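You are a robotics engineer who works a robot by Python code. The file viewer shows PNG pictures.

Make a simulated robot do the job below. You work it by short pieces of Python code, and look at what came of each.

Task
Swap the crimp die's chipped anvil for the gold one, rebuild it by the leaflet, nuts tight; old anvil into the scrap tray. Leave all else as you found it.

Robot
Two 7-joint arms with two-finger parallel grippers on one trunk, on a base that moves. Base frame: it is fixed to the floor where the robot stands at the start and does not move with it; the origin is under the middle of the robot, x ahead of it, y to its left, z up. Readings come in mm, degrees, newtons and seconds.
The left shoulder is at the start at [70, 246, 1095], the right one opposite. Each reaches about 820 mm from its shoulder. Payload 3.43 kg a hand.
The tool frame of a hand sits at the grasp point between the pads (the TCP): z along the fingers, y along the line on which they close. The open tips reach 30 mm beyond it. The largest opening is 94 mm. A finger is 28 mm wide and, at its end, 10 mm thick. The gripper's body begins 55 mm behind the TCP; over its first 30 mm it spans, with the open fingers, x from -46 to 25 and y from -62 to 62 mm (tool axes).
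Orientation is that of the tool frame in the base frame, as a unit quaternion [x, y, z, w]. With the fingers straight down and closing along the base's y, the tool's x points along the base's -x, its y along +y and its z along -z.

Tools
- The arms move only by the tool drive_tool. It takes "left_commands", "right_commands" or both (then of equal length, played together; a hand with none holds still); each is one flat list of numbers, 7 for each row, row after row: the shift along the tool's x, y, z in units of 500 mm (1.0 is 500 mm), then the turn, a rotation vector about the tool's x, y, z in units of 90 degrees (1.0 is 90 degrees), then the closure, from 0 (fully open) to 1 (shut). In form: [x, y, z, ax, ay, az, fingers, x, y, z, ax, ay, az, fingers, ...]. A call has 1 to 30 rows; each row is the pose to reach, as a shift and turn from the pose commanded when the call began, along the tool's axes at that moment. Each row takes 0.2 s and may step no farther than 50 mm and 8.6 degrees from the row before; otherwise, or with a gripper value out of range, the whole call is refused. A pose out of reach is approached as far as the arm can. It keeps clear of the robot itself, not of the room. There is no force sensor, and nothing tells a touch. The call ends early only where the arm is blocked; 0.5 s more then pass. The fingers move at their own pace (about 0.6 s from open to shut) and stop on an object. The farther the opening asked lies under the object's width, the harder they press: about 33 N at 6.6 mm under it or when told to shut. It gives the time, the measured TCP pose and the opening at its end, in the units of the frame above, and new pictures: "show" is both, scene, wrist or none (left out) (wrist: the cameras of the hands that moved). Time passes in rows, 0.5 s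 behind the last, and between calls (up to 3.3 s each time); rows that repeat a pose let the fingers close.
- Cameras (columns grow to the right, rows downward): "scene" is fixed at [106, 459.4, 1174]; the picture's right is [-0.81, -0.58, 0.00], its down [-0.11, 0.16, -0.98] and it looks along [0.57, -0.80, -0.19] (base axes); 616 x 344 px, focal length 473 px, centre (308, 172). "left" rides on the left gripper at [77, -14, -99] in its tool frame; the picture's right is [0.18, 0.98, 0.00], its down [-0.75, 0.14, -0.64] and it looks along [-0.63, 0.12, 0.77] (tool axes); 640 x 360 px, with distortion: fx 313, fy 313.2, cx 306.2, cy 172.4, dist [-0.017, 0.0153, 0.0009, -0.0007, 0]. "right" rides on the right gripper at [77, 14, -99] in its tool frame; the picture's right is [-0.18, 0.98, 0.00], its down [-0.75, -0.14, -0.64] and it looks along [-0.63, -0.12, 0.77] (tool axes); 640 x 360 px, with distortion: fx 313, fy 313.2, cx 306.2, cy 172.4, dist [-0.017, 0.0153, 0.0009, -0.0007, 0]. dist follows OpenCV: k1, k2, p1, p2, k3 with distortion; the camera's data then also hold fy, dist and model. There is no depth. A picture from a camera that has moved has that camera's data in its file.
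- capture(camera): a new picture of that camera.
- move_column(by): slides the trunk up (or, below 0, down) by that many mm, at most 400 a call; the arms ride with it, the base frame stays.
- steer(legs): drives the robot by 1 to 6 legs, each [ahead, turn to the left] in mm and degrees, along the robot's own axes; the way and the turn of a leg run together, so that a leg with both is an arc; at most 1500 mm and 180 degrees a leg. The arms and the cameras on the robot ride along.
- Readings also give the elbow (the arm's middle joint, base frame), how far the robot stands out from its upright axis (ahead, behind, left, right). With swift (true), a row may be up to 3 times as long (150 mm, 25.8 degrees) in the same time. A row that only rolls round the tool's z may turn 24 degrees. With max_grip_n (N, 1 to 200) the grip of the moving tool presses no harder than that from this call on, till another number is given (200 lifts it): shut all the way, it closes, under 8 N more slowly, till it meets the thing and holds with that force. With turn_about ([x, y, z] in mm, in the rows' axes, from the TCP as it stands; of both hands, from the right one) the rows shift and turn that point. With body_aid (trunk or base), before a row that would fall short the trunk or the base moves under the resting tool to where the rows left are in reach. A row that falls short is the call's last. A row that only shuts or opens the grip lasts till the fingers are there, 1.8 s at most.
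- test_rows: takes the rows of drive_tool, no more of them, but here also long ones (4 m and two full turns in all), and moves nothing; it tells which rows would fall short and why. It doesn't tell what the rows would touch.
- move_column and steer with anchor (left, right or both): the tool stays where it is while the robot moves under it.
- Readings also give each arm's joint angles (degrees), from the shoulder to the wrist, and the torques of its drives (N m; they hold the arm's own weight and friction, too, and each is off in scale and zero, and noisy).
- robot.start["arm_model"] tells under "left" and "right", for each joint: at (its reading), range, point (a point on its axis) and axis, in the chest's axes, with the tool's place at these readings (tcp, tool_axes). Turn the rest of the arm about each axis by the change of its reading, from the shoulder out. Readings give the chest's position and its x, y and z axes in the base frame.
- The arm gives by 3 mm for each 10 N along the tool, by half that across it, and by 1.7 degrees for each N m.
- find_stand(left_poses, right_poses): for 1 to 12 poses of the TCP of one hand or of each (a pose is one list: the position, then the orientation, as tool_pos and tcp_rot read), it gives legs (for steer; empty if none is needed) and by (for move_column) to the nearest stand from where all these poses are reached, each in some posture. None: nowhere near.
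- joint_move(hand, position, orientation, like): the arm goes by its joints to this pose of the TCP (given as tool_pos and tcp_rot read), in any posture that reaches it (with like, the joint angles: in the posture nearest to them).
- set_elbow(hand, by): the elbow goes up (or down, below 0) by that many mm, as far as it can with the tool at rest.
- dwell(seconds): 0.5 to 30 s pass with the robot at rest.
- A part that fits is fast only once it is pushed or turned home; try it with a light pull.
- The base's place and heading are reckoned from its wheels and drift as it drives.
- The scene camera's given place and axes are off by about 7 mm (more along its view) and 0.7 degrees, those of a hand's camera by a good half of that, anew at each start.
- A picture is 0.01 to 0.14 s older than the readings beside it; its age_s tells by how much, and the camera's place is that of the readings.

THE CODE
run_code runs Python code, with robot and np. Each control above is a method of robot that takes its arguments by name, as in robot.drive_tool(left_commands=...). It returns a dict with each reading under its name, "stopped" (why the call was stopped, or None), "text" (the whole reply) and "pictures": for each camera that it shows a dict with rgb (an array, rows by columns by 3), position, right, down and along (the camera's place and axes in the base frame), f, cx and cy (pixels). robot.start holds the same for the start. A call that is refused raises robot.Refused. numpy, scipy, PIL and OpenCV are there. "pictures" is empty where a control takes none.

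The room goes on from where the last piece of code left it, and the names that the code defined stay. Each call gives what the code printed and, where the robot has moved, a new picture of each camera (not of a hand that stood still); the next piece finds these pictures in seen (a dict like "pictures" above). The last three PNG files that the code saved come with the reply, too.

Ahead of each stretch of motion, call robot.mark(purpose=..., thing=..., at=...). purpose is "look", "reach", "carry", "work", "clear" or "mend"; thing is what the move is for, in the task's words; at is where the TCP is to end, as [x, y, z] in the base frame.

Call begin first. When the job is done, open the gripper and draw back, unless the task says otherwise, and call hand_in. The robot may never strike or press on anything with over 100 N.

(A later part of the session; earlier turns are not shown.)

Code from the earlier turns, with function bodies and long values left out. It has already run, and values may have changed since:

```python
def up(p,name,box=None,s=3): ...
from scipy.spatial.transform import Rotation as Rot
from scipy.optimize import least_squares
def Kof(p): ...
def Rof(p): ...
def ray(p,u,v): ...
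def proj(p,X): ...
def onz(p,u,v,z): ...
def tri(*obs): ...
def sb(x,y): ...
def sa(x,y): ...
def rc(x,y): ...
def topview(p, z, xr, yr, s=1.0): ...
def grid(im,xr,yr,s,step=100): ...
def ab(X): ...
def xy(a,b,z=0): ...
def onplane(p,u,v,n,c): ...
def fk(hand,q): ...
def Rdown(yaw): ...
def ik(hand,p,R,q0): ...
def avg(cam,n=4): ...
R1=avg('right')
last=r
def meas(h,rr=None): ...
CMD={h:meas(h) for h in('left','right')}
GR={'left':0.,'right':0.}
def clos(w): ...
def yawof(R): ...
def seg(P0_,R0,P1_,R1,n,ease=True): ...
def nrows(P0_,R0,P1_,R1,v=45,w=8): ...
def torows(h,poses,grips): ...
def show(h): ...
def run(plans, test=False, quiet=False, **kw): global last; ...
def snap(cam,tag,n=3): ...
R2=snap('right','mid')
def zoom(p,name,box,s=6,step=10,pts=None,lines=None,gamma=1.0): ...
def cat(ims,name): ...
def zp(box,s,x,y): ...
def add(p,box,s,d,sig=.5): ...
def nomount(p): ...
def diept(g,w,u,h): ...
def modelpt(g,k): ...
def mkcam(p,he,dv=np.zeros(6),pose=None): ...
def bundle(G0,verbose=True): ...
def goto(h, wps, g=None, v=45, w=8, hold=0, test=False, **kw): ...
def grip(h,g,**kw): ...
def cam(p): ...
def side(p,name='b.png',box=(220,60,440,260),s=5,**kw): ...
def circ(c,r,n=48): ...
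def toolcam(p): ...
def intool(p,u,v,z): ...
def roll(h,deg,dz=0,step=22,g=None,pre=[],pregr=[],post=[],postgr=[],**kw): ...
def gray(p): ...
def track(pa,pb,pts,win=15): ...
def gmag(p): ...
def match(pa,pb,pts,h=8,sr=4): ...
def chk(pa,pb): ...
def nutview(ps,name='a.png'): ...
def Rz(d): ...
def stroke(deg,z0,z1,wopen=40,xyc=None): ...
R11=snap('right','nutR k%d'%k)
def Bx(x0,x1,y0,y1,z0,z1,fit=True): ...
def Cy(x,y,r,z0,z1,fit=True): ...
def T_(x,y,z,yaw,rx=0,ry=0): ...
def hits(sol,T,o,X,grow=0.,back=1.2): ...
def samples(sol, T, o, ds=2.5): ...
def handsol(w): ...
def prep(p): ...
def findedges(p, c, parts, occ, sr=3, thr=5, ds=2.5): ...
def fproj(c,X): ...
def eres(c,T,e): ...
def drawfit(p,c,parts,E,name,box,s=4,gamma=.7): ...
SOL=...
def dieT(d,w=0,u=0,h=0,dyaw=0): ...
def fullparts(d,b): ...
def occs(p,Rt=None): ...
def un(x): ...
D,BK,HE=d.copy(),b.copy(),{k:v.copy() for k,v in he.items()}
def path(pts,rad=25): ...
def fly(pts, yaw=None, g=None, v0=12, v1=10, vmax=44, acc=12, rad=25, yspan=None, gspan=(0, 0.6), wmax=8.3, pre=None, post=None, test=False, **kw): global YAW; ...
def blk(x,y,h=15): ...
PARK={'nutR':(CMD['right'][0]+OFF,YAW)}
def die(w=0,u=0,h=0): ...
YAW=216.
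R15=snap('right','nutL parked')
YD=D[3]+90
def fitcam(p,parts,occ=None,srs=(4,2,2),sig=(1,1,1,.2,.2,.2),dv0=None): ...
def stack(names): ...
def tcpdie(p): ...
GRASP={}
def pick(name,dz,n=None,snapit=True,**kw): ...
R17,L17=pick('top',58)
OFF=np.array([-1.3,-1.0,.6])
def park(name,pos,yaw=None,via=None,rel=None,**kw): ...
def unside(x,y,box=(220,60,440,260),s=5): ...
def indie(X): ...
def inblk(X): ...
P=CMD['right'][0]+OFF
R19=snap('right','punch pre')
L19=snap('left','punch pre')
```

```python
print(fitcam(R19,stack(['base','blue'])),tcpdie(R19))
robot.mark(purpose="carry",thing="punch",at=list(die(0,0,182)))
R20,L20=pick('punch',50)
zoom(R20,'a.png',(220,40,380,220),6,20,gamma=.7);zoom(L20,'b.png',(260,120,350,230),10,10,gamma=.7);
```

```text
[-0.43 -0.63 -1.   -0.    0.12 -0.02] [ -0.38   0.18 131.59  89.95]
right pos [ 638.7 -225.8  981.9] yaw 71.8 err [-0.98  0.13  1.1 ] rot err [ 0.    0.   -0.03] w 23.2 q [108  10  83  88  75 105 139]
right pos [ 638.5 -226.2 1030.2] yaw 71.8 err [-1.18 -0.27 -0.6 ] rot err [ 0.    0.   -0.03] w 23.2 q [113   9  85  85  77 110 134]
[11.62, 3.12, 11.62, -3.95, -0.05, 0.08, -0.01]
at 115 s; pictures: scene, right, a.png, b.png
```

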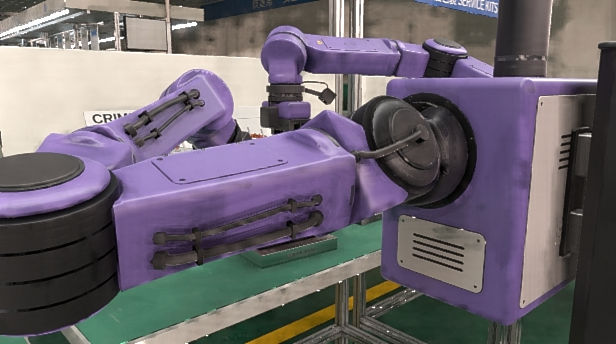

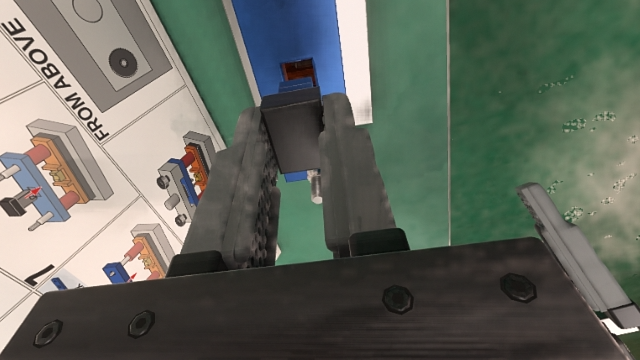

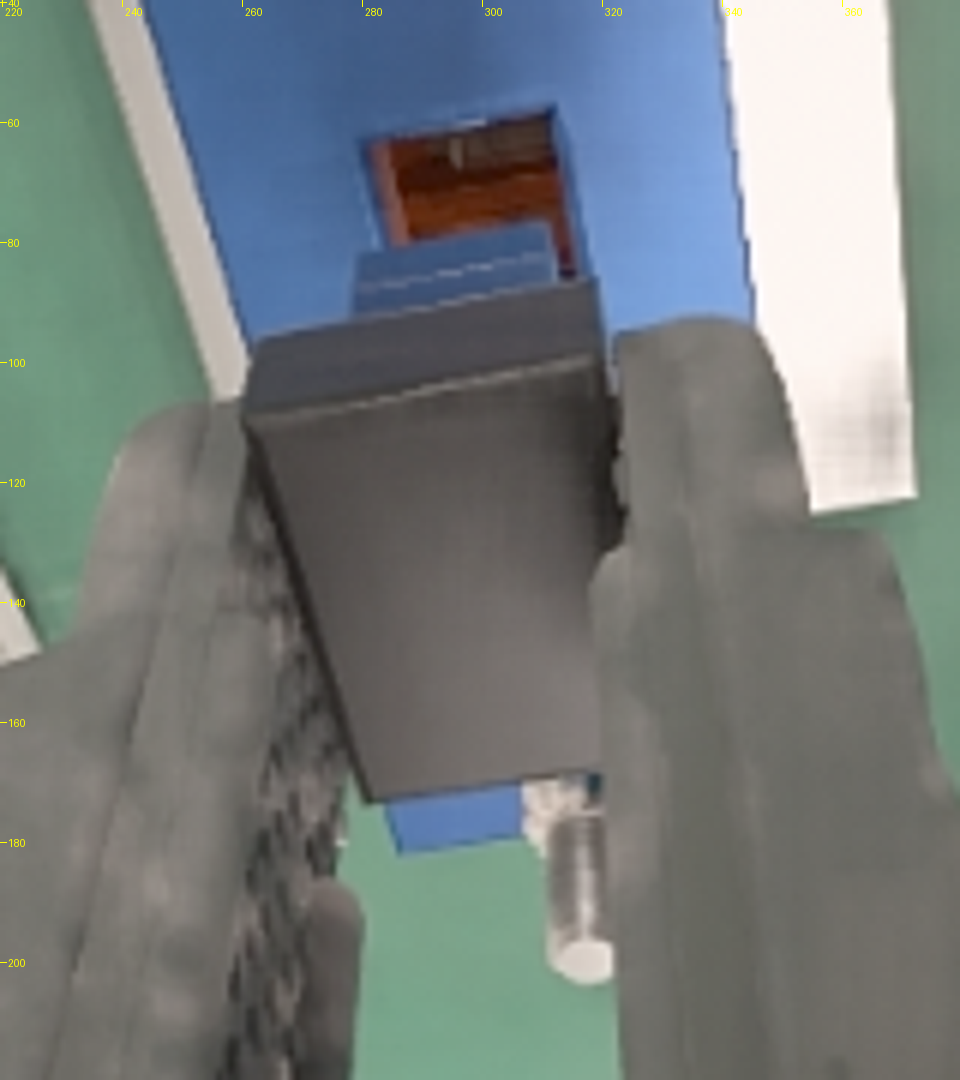

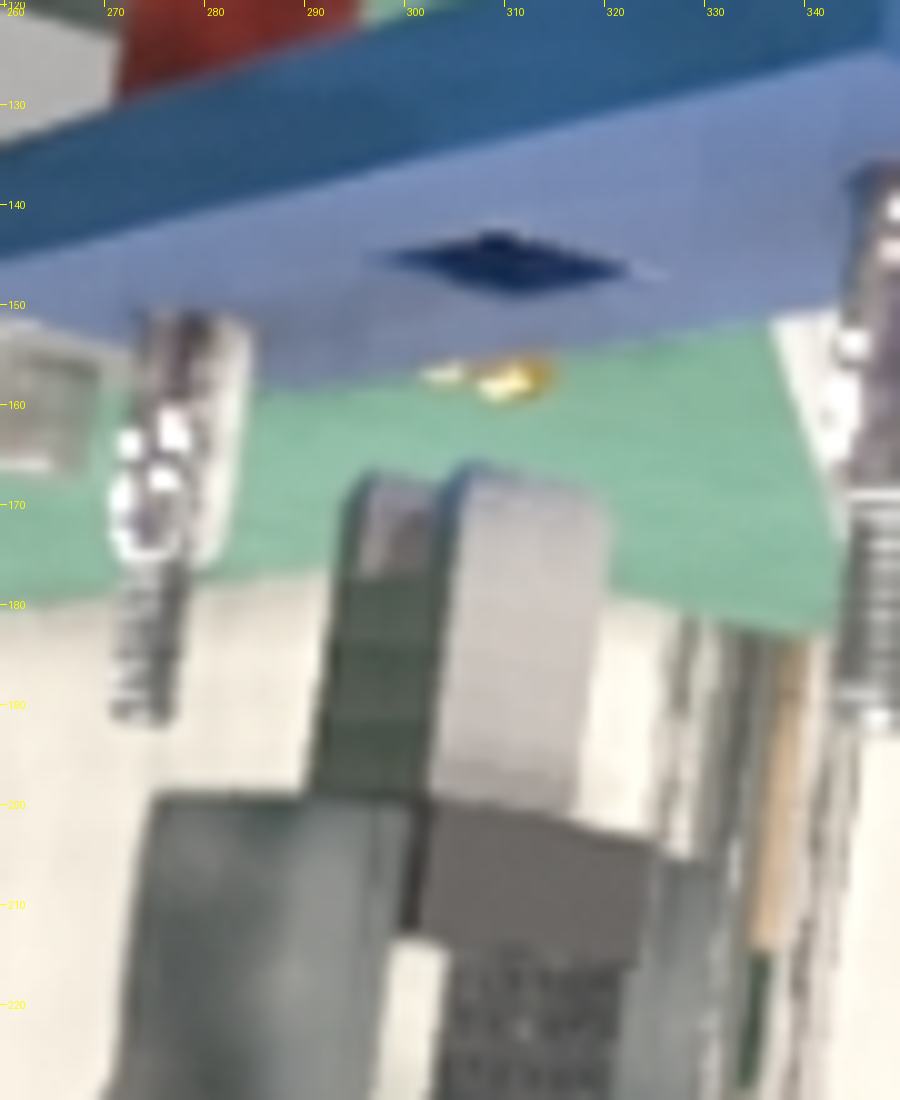

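```python
def mul(A,B): return (A[0]+A[1]@B[0],A[1]@B[1])
def inv(A): return (-A[1].T@A[0],A[1].T)
def tcpfit(p):
    P,R=p['tcp'];dv=p.get('dv',np.zeros(6));return (P+dv[:3],Rot.from_rotvec(np.radians(dv[3:])).as_matrix()@R)
def dT(x): return (np.array(x[:3],float),Rot.from_rotvec(np.radians(x[3:6])).as_matrix())
def fitpart(views,mk,T0,x0=(),sig=(2,2,2,1,1,1),xs=1.5,occ=None,srs=(4,2,2),thr=5):
    # views: list of (picture,camera); mk(x)->solids; T0 world pose guess
    x=np.r_[np.zeros(6),x0]
    for sr in srs:
        Ts=mul(T0,dT(x));sol=mk(x[6:])
        E=[findedges(p,c,[(sol,Ts)],occ(p) if occ else occs(p),sr=sr,ds=1.2,thr=thr)[0] for p,c in views]
        def f(y):
            T=mul(T0,dT(y));r=np.concatenate([eres(c,T,e)/.5 for (p,c),e in zip(views,E) if e is not None])
            return np.r_[np.sign(r)*np.sqrt(np.log1p(r**2))*.4,y[:6]/np.array(sig)]
        s=least_squares(f,x[:6]);x=np.r_[s.x,x[6:]]
    return mul(T0,dT(x)),x,E,np.sqrt(np.diag(np.linalg.inv(s.jac.T@s.jac)))
POST=[Cy(0,s*55,6,24,121,0) for s in(1,-1)]+[Cy(0,s*55,4,121,143,0) for s in(1,-1)]
print(fitcam(L20,stack(['base','black','org','sprL','sprR','blue']),sig=(2,2,2,.3,.3,.3)))
print(fitcam(R20,stack(['base','blue']),occ=[([Bx(-18,18,-13,13,19,62)],R20['tcp'])]),tcpdie(R20))
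SOL['punch']=[Bx(-12,12,-17,17,0,11),Bx(-8,8,-10,10,-26,0)]
Tg=mul(tcpfit(R20),mul(inv(tcpfit(R19)),dieT(D,h=100)))
oc=lambda p:occs(p)+([(handsol(R20['w']),tcpfit(R20))] if p['cam']=='left' else [])
T,x,E,sd=fitpart([(R20,cam(R20)),(L20,cam(L20))],lambda x:SOL['punch'],Tg,occ=oc)
print(x,sd,indie(T[0]),mul(inv(tcpfit(R20)),T)[0])
cat([drawfit(R20,cam(R20),[(SOL['punch'],T)],E[:1],None,(250,50,340,190),7),drawfit(L20,cam(L20),[(SOL['punch'],T)],E[1:],None,(270,140,340,230),10)],'a.png')
for q in((360,140),(557,103)): print('window',indie(onz(cam(R20),*zp((220,40),6,*q),D[2]+100)))
for q in((64,90),(254,125),(318,301),(141,270)): print('socket',inblk(onz(cam(R11),*zp((0,60),7,*q),D[2]+15)))
o=onz(cam(R11),*zp((0,60),7,141,270),D[2]+15)
print('socket floor',[inblk(onz(cam(R11),*zp((0,60),7,207,232),D[2]+h)) for h in(3,5,7)])
print('tip',[indie(onplane(cam(L20),*zp((260,120),10,475,462),Rz(D[3])[:,1],(die(0,u)@Rz(D[3])[:,1]))) for u in(8,9)])
```

```text
[-0.3   0.25 -0.04 -0.1   0.1  -0.09]
[-0.04 -0.45  0.65 -0.05 -0.06  0.02] [ -0.01   0.29 181.44  89.99]
[-0.44  0.23  0.35 -0.33  0.23 -0.04] [0.13 0.16 0.21 0.42 0.41 0.5 ] [  0.04   0.34 150.2 ] [-0.07 -0.01 31.24]
window [  8.95 -10.89 100.  ]
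window [ -9.39 -10.94 100.  ]
socket [-31.77  20.4   15.  ]
socket [-31.52  39.6   15.  ]
socket [-8.65 39.5  15.  ]
socket [-8.98 20.39 15.  ]
socket floor [array([-8.04, 20.  ,  3.  ]), array([-9.35, 21.62,  5.  ]), array([-10.67,  23.24,   7.  ])]
tip [array([ -5.99,   8.  , 120.03]), array([ -6.69,   9.  , 120.24])]
at 115 s; pictures: a.png
```

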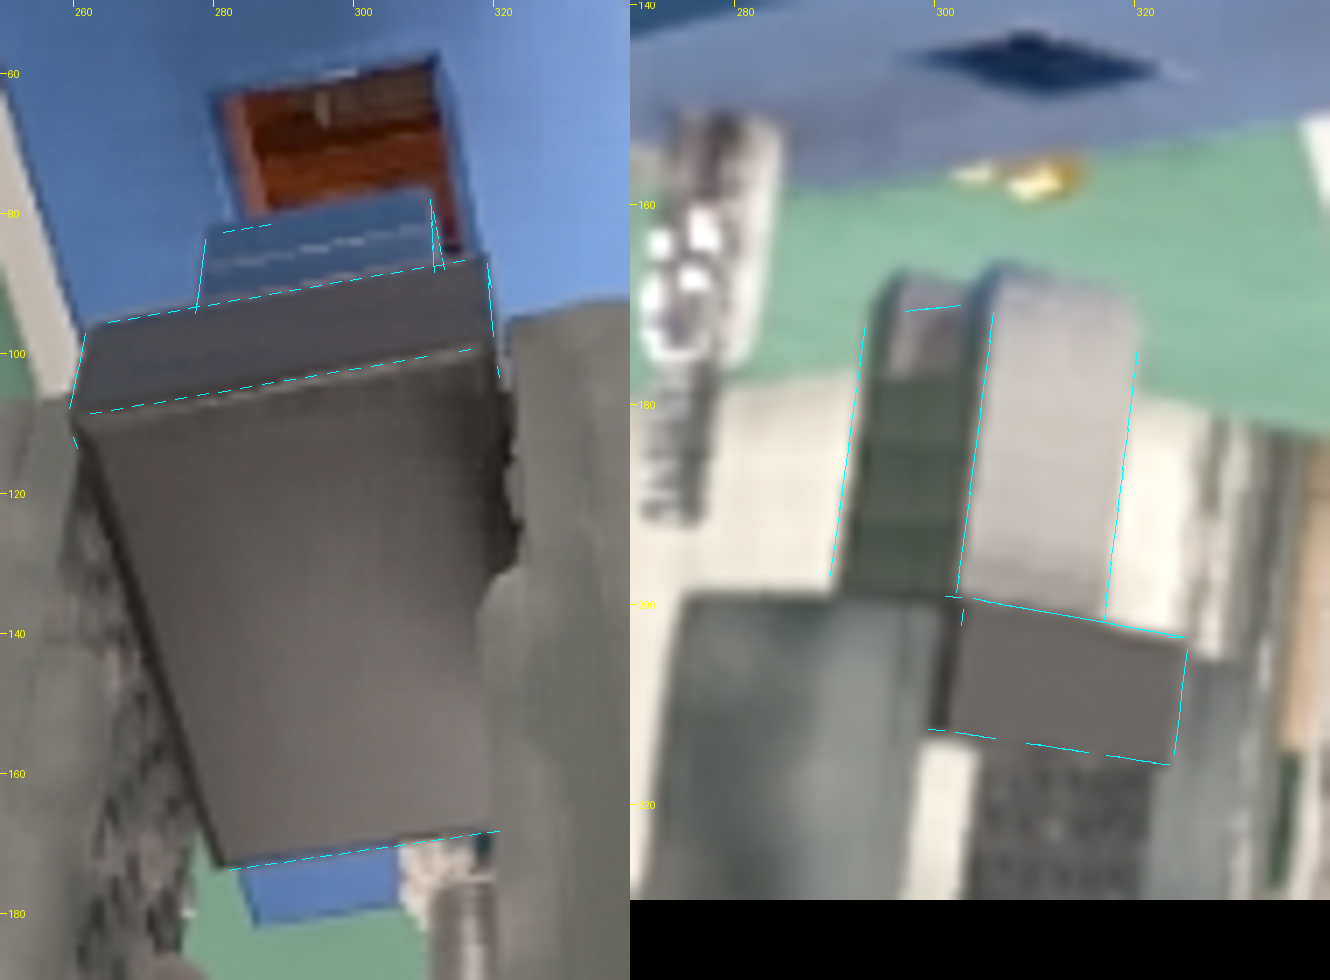

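```python
SOL['punch']=[Bx(-12,12,-17,17,0,11),Bx(-8,8,-10,10,-26,0)]
TPUN=mul(inv(tcpfit(R20)),T)
YB=BK[2]+180
sock=blk(-20.2,30,15)
robot.mark(purpose="carry",thing="punch",at=list(blk(-20.2,30,66)))
fly([die(0,0,222),die(0,-120,218),blk(-20.2,30,160),blk(-20.2,30,83)],yaw=YB,yspan=(35,45),v1=5)
R21=snap('right','punch above socket')
BP=lambda:[(SOL['blk'],T_(BK[0],BK[1],D[2],BK[2]))]
print(fitcam(R21,BP(),occ=[([Bx(-18,18,-13,13,19,62)],R21['tcp'])]))
print(inblk(tcpfit(R21)[0]),yawof(tcpfit(R21)[1])-BK[2])
def rect(T,hx,hy,z=0): return np.array([[hx,hy,z],[hx,-hy,z],[-hx,-hy,z],[-hx,hy,z],[hx,hy,z]])@T[1].T+T[0]
c=cam(R21)
zoom(R21,'a.png',(220,0,380,180),6,20,gamma=.7,lines=[proj(c,rect((sock,Rz(BK[2])),11.4,9.5))]);
```

```text
right pos [ 659.8 -506.7  932.2] yaw 167.7 err [ 0.04 -2.5   0.4 ] rot err [-0.09  0.24 -0.07] w 23.2 q [112  45  66  95  75  98  15]
[ 0.12 -0.07 -1.31  0.07 -0.01  0.01]
[-18.44  28.78  81.48] 179.94307190481075
at 119 s; pictures: scene, right, a.png
```

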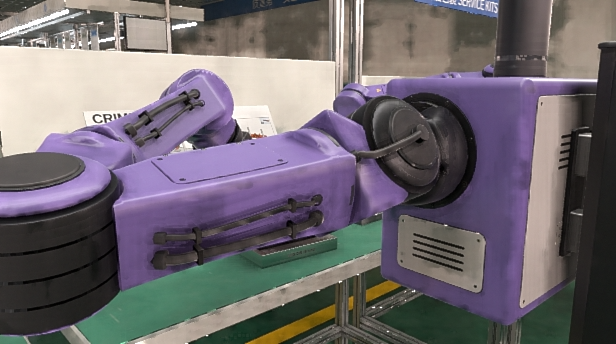

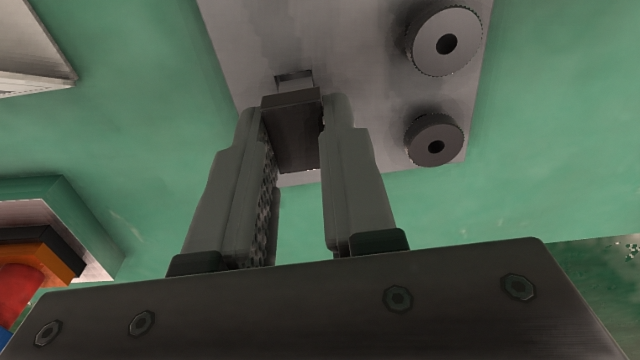

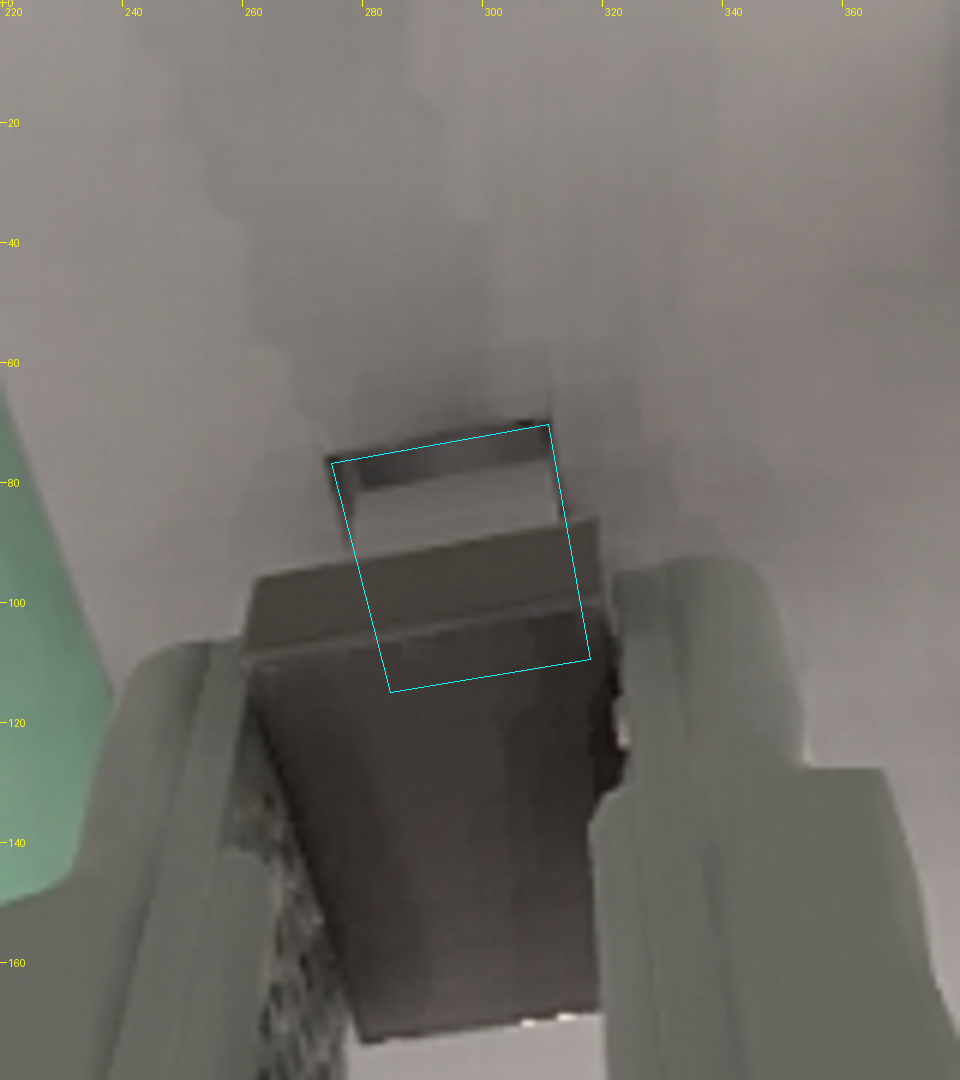

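```python
def nudge(dw,n=2,dyaw=0,**kw):
    global YAW
    P,R=CMD['right'];r_=run({'right':(seg(P,R,P+np.array(dw,float),Rz(dyaw)@R,n),[GR['right']]*n)},**kw);YAW+=dyaw;return r_
def lower(dxy,dz,n0=1,n=5,dyaw=0,**kw):
    global YAW
    P,R=CMD['right'];R1_=Rz(dyaw)@R;Pa=P+np.r_[dxy[:2],-min(2,dz*.1)];Pb=P+np.r_[dxy[:2],-dz]
    ps=seg(P,R,Pa,R1_,n0)+seg(Pa,R1_,Pb,R1_,n);r_=run({'right':(ps,[GR['right']]*len(ps))},**kw);YAW+=dyaw;print(last['right_joint torques']);return r_
lower(Rz(BK[2])@[-1.2,1.5,0],16.2,n=5)
R22=snap('right','punch in socket');print(fitcam(R22,BP(),occ=[([Bx(-18,18,-13,13,19,62)],R22['tcp'])]));print(inblk(tcpfit(R22)[0]))
zoom(R22,'a.png',(220,0,380,180),6,20,gamma=.7);
```

```text
right pos [ 656.9 -504.2  916.3] yaw 167.6 err [-2.   -1.72  0.7 ] rot err [-0.1   0.13 -0.19] w 23.2 q [110  45  66  95  74  96  17]
[10.85, -2.01, 11.98, -2.03, 0.08, -0.06, 0.06]
[ 0.15  0.4  -0.85  0.06  0.02  0.01]
[-21.87  31.07  66.04]
at 121 s; pictures: scene, right, a.png
```

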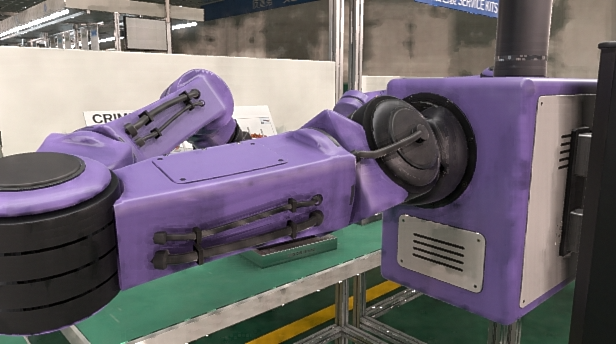

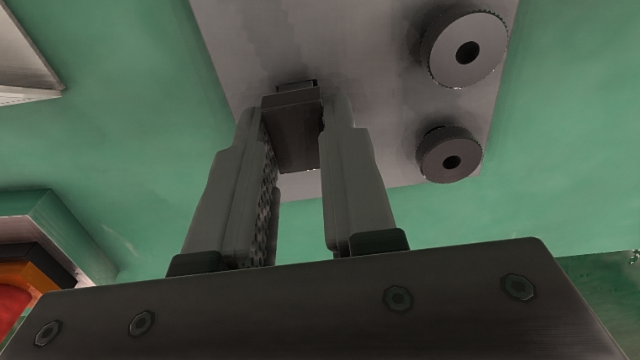

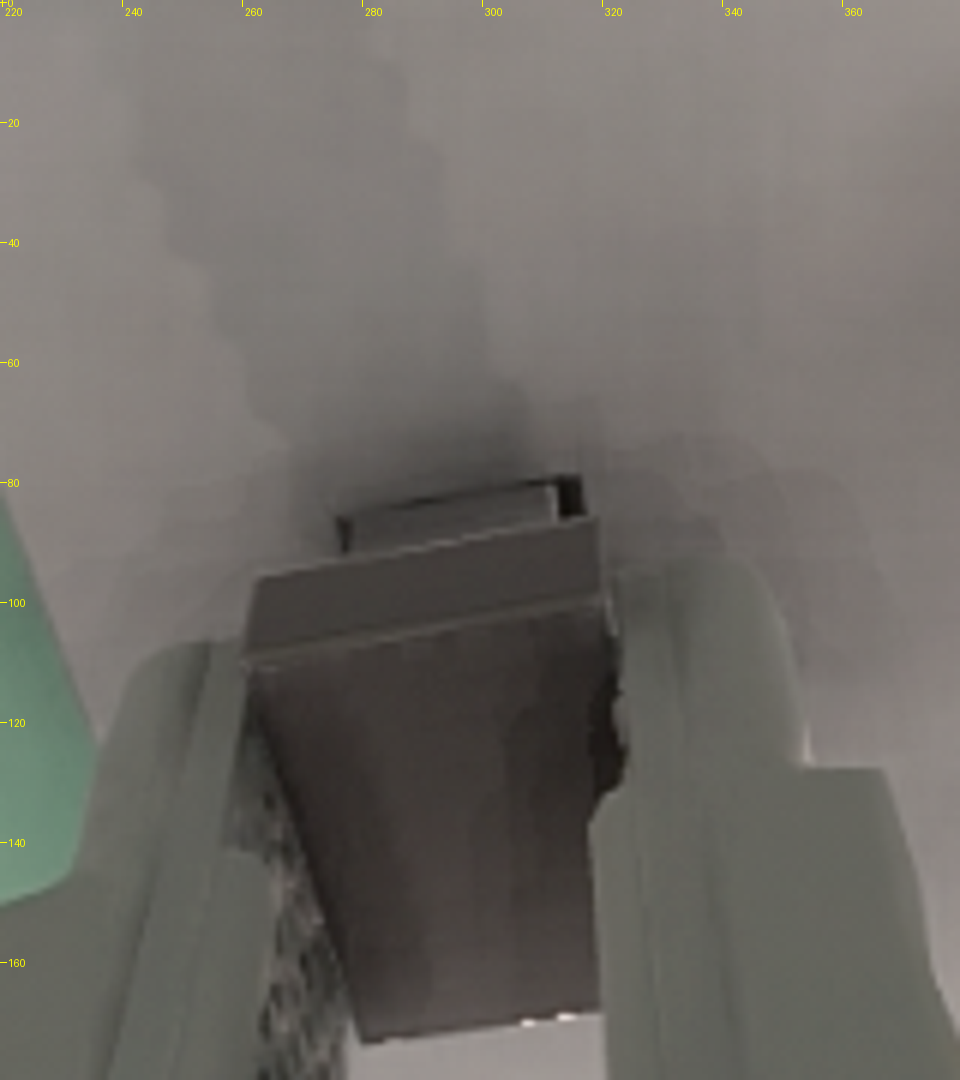

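```python
PARK['punch']=(CMD['right'][0].copy(),YAW)
robot.mark(purpose="clear",thing="punch",at=list(CMD['right'][0]+[0,0,60]))
grip('right',clos(40),quiet=True);R22b=snap('right','punch released')
robot.mark(purpose="reach",thing="blue plate",at=list(die(0,0,113)))
P=CMD['right'][0]+OFF
fly([P+[0,0,90],die(0,-130,205),die(0,0,205),die(0,0,113)],yaw=YD,yspan=(30,85),g=clos(64),gspan=(.2,.7),v1=6)
R23=snap('right','blue pre');L23=snap('left','blue pre')
SOL['post']=POST
print(fitcam(R23,stack(['base','blue']),occ=[(POST,dieT(D))]),tcpdie(R23))
zoom(R22b,'a.png',(220,0,380,180),6,20,gamma=.7);side(L23,gamma=.7);
```

```text
right pos [ 639.9 -227.2  963.4] yaw 71.8 err [ 0.22 -1.27  1.6 ] rot err [ 0.13 -0.19 -0.03] w 64.3 q [106  10  82  89  73 103 140]
[-0.93  0.5  -0.84  0.04  0.02  0.1 ] [  0.49   0.4  113.15  90.07]
at 125 s; pictures: scene, right, a.png, b.png
```

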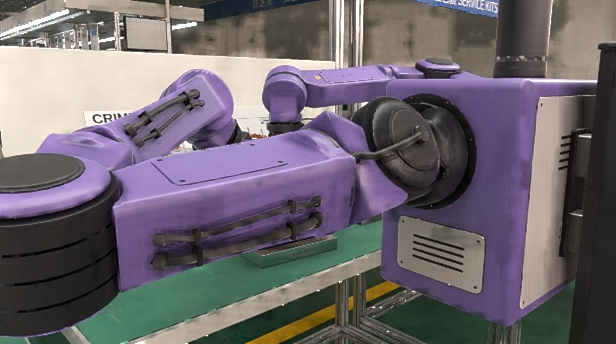

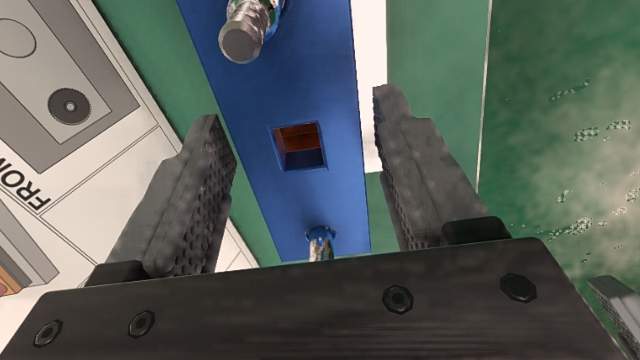

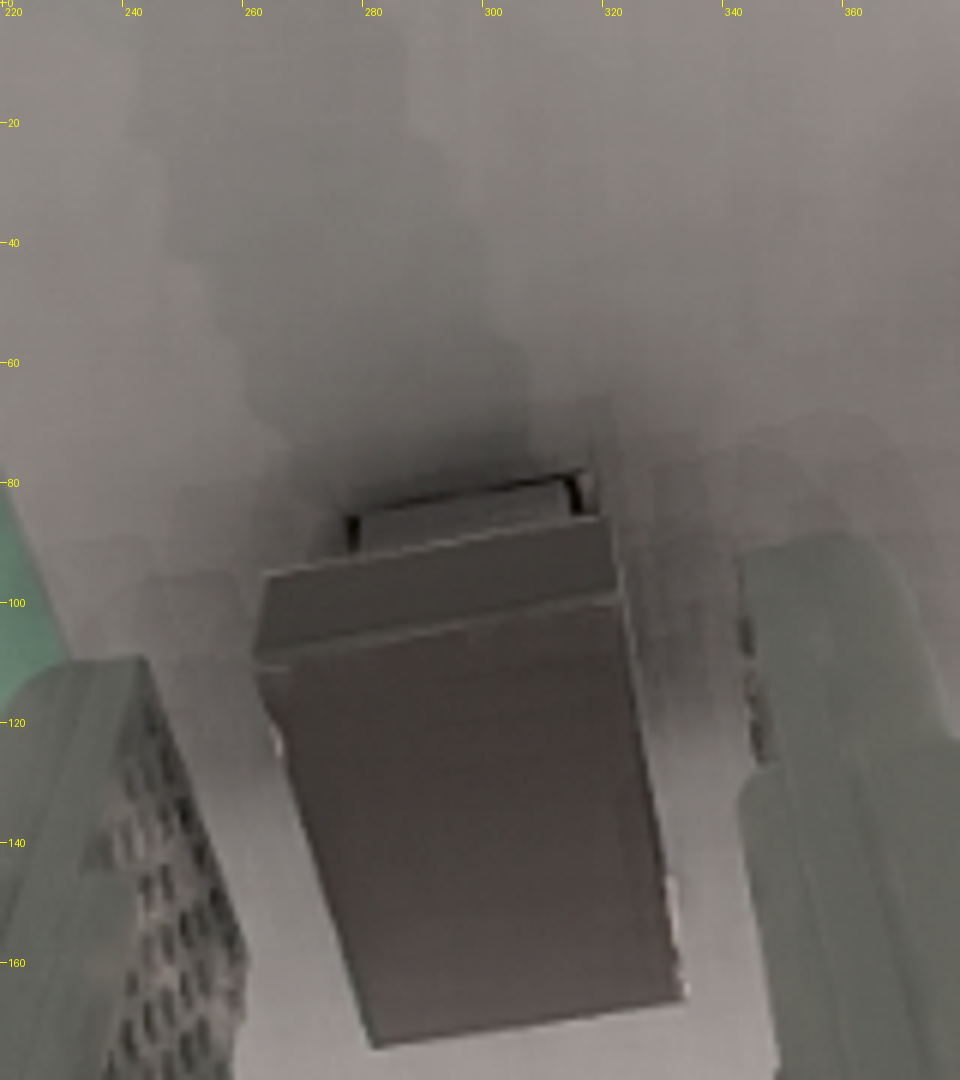

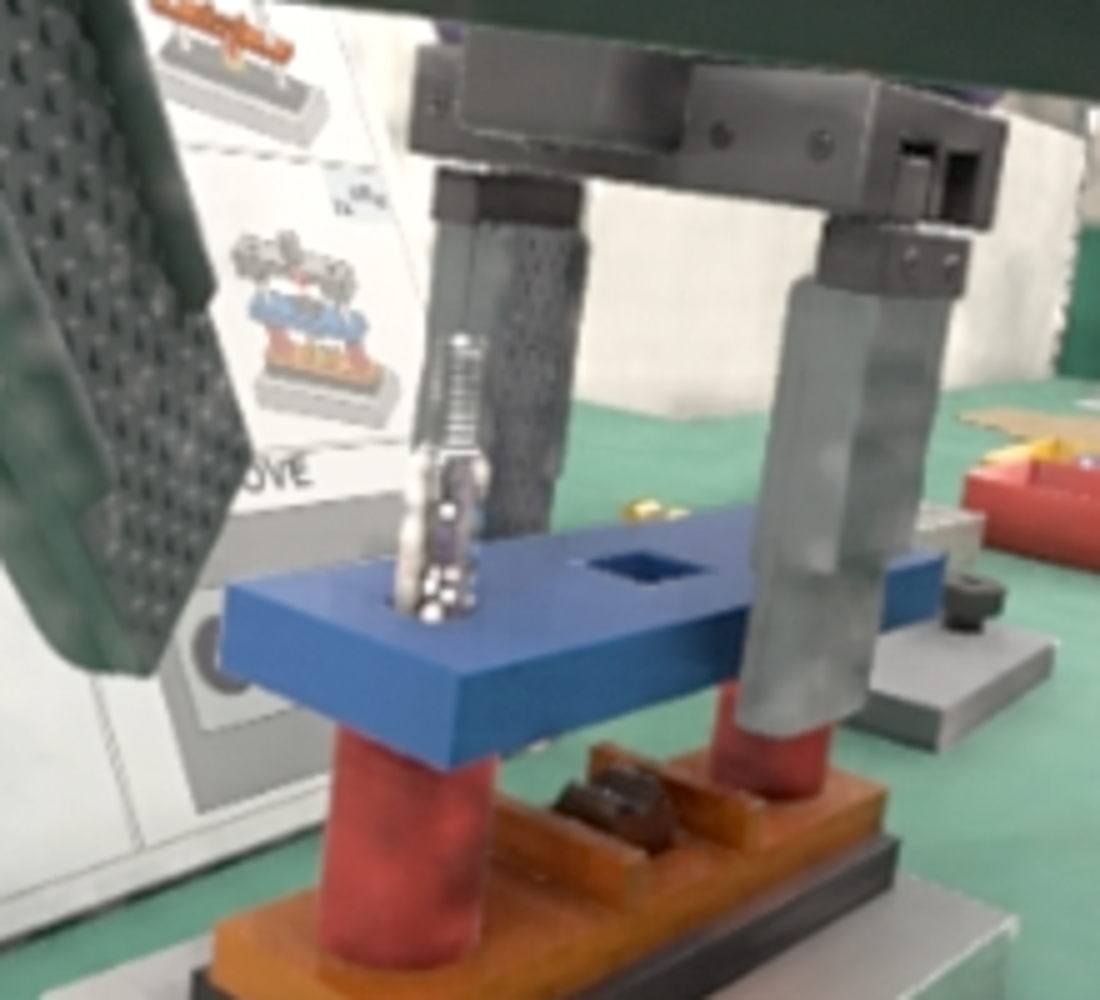

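```python
P,R=CMD['right'];run({'right':(seg(P,R,P+[0,0,5.3],R,2),[clos(60),clos(57)])})
robot.mark(purpose="carry",thing="blue plate",at=list(die(0,0,190)))
R24,L24=pick('blue',70)
g=GRASP['blue']['pic'];print(fitcam(g,stack(['base','blue']),occ=[(POST,dieT(D))]),tcpdie(g))
side(L24,gamma=.7);
```

```text
right pos [ 639.5 -226.1  967.2] yaw 71.8 err [-0.18 -0.17  0.1 ] rot err [ 0.13 -0.19 -0.03] w 57.6 q [106  10  83  89  74 104 140]
right pos [ 639.2 -226.2  967.4] yaw 71.8 err [-0.48 -0.27  0.3 ] rot err [ 0.13 -0.19 -0.03] w 49.8 q [106  10  83  89  74 104 140]
right pos [ 640.1 -227.8 1037.9] yaw 71.8 err [ 0.42 -1.87  0.8 ] rot err [ 0.13 -0.19 -0.03] w 49.8 q [114   9  85  84  77 111 134]
[11.85, 3.59, 12.26, -4.08, 0.08, 0.1, 0.01]
[-0.65  0.21 -0.77 -0.02 -0.1   0.11] [ -0.13   0.95 117.23  90.08]
at 129 s; pictures: scene, right, b.png
```

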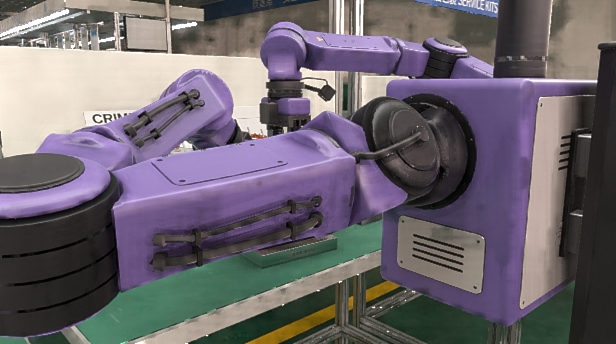

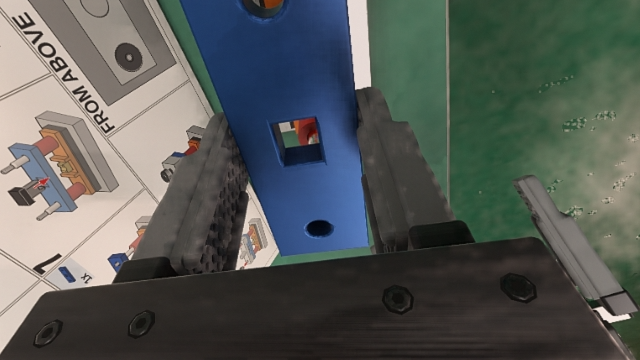

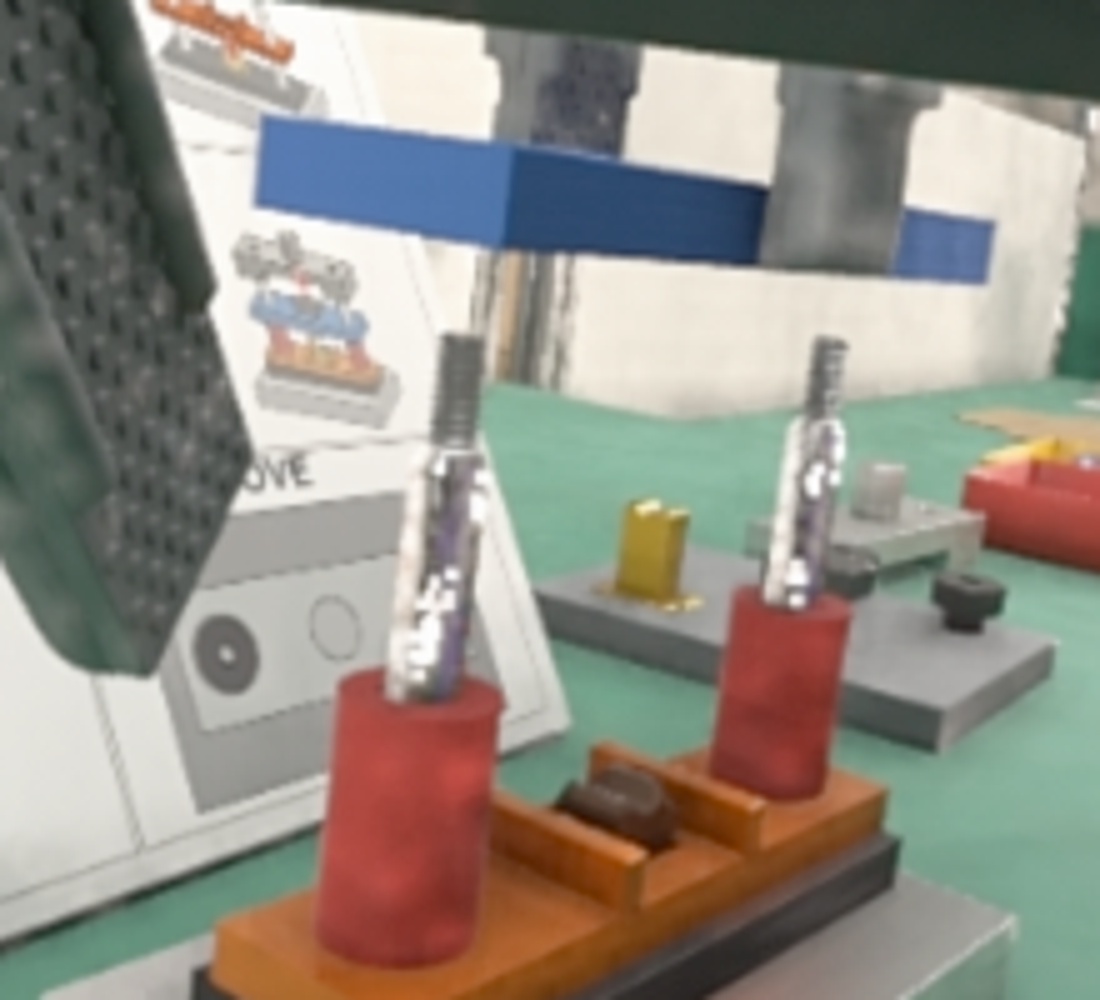

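```python
R25=park('blue plate',xy(728,-540,880.2),via=[die(0,-150,190)])
def release(name,w):
    robot.mark(purpose="clear",thing=name,at=list(CMD['right'][0]+[0,0,60]))
    grip('right',clos(w),quiet=True);return snap('right',name+' released')
R25b=release('blue plate',62)
robot.mark(purpose="reach",thing="right spring",at=list(die(0,-55,96)))
P=CMD['right'][0]+OFF
fly([P+[0,0,100],die(0,-170,200),die(0,-55,200),die(0,-55,97)],g=clos(42),gspan=(.25,.7),v1=6)
R26=snap('right','sprR pre');L26=snap('left','sprR pre')
print(fitcam(R26,stack(['base','black','org','sprL','sprR']),occ=[(POST,dieT(D))]),tcpdie(R26))
cat([zoom(R25,None,(160,0,420,270),2,0),zoom(R25b,None,(160,0,420,270),2,0)],'a.png');side(L26,gamma=.7);
```

```text
right pos [ 588.4 -690.   881.3] yaw 71.8 err [-0.77 -1.08  1.7 ] rot err [ 0.23 -0.12 -0.03] w 49.8 q [111  70  61  95  67  96  88]
[9.34, -4.12, 12.32, -1.63, -0.18, -0.01, 0.14]
right pos [ 621.8 -278.7  946.3] yaw 71.6 err [-0.7  -0.53  0.5 ] rot err [-0.13  0.19 -0.19] w 42.6 q [104  20  82  99  71 102 140]
[-0.36 -0.02 -0.66  0.07 -0.04 -0.  ] [  0.09 -54.49  96.23  89.81]
at 137 s; pictures: scene, right, a.png, b.png
```

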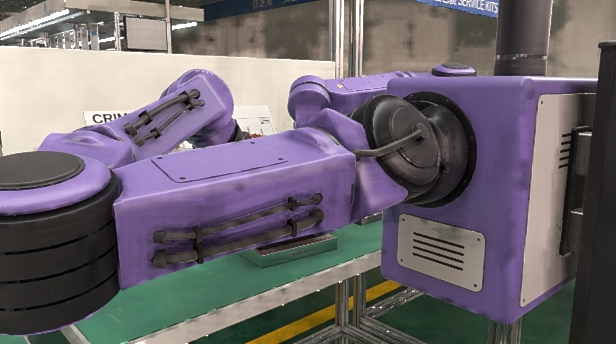

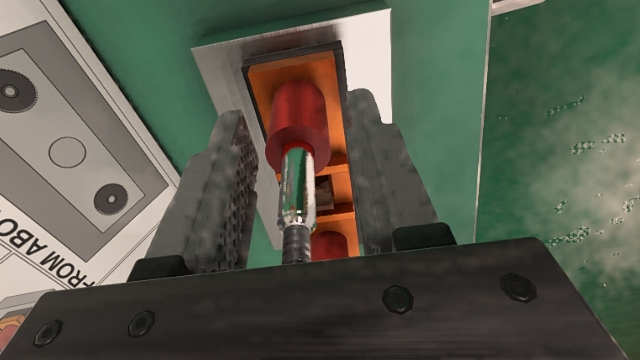

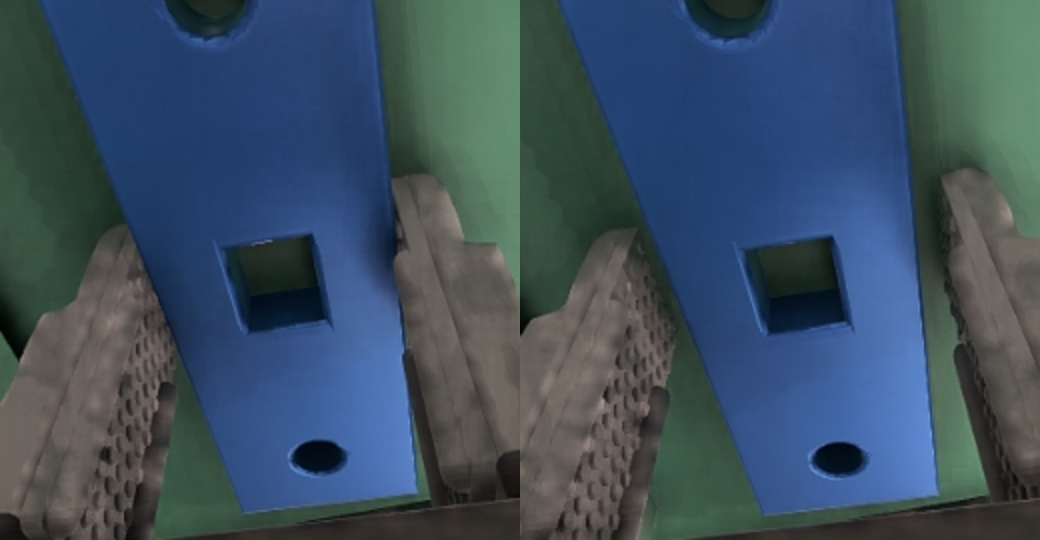

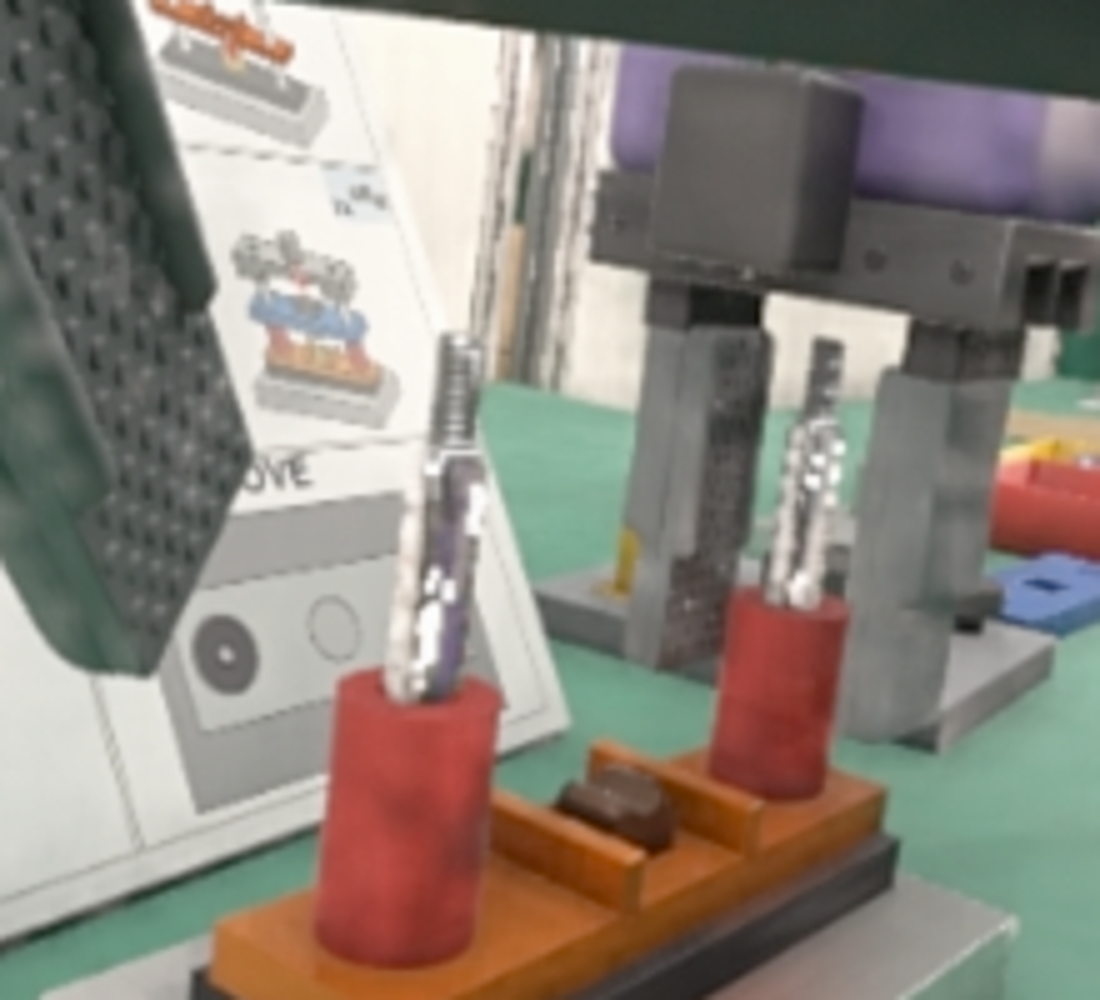

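```python
robot.mark(purpose="carry",thing="right spring",at=list(die(0,-55,208)))
R27,L27=pick('sprR',112)
side(L27,gamma=.7)
assert abs(meas('right')[0][2]-CMD['right'][0][2])<2.5 and last['right_width']>20
R28=park('right spring',xy(715,-272,849.4+49.6),via=[die(0,-125,205)])
R28b=release('right spring',40)
cat([zoom(R28,None,(220,40,380,220),4,0),zoom(R28b,None,(220,40,380,220),4,0)],'a.png')
```

```text
right pos [ 622.1 -278.7  946. ] yaw 71.6 err [-0.4  -0.53  0.2 ] rot err [-0.13  0.19 -0.19] w 24.8 q [104  20  82  99  71 102 140]
right pos [ 621.1 -276.9 1058. ] yaw 71.6 err [-1.4   1.27  0.2 ] rot err [-0.13  0.19 -0.19] w 24.8 q [116  19  86  93  77 114 131]
[10.86, 1.73, 11.43, -4.01, 0.03, 0.07, 0.04]
right pos [ 635.  -425.7  900.5] yaw 71.6 err [-1.79 -0.83  2.1 ] rot err [-0.07  0.09 -0.19] w 24.8 q [102  40  74 103  68  97 126]
[9.75, -1.09, 10.83, -2.06, 0.09, -0.05, 0.01]
at 143 s; pictures: scene, right, b.png, a.png
```

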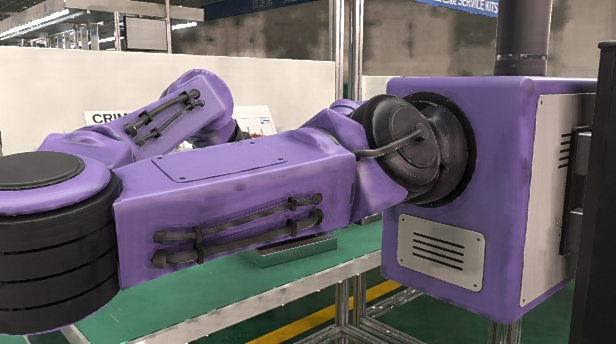

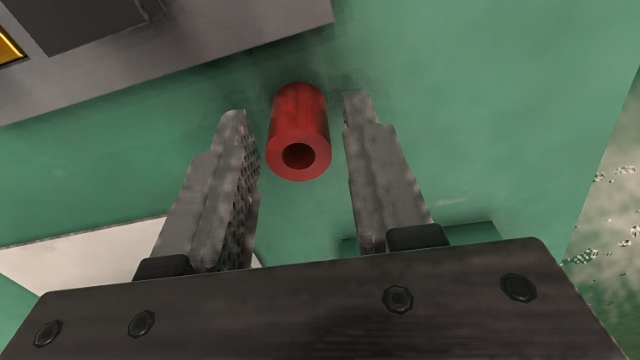

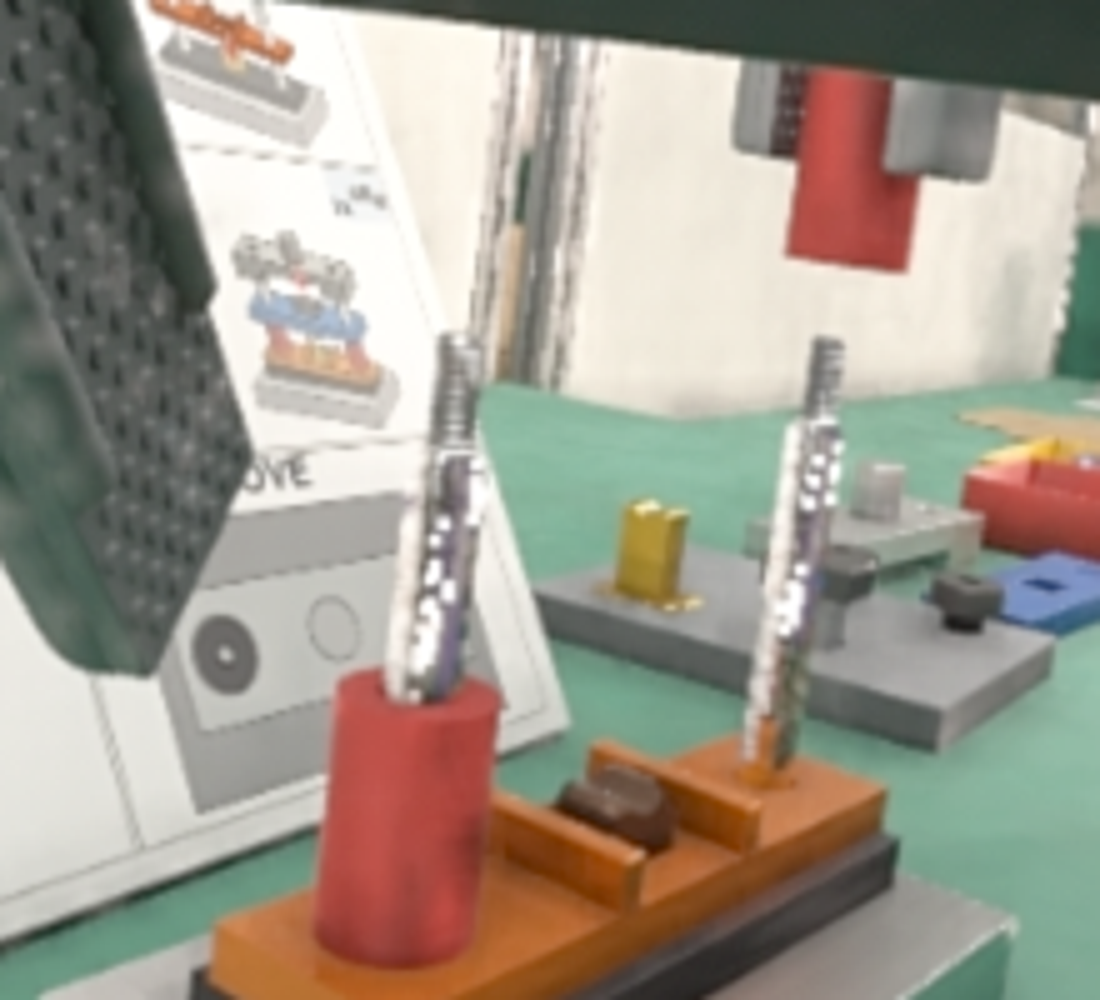

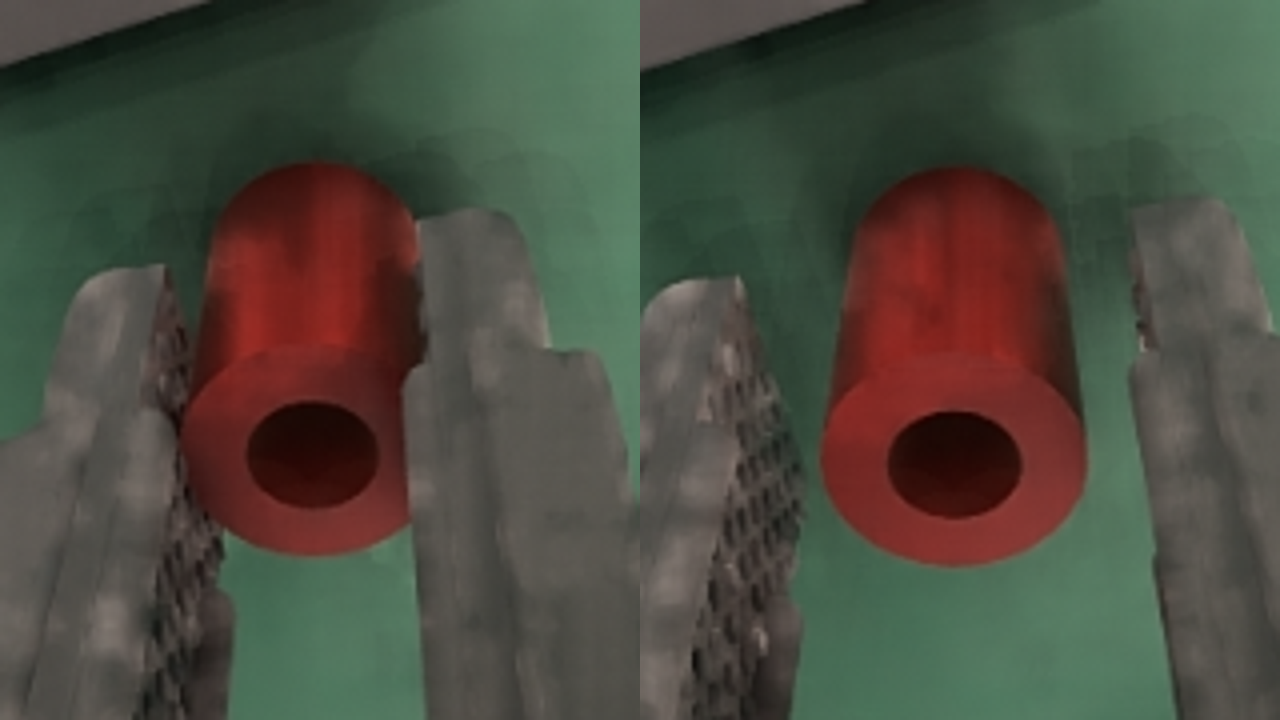

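```python
robot.mark(purpose="reach",thing="left spring",at=list(die(0,55,97)))
P=CMD['right'][0]+OFF
fly([np.r_[P[:2],D[2]+150],die(0,-105,200),die(0,55,200),die(0,55,97)],g=clos(42),v1=6)
R29=snap('right','sprL pre');L29=snap('left','sprL pre')
print(fitcam(R29,stack(['base','black','org','sprL']),occ=[(POST,dieT(D))]),tcpdie(R29))
side(L29,gamma=.7);
```

```text
right pos [ 653.8 -173.7  947.8] yaw 72.0 err [-3.06 -0.02  2.  ] rot err [-0.09 -0.07  0.22] w 40.8 q [103  -1  83  78  72 103 140]
[-0.48 -0.37 -0.7  -0.02 -0.23  0.14] [-2.31 54.88 97.7  90.36]
at 146 s; pictures: scene, right, b.png
```

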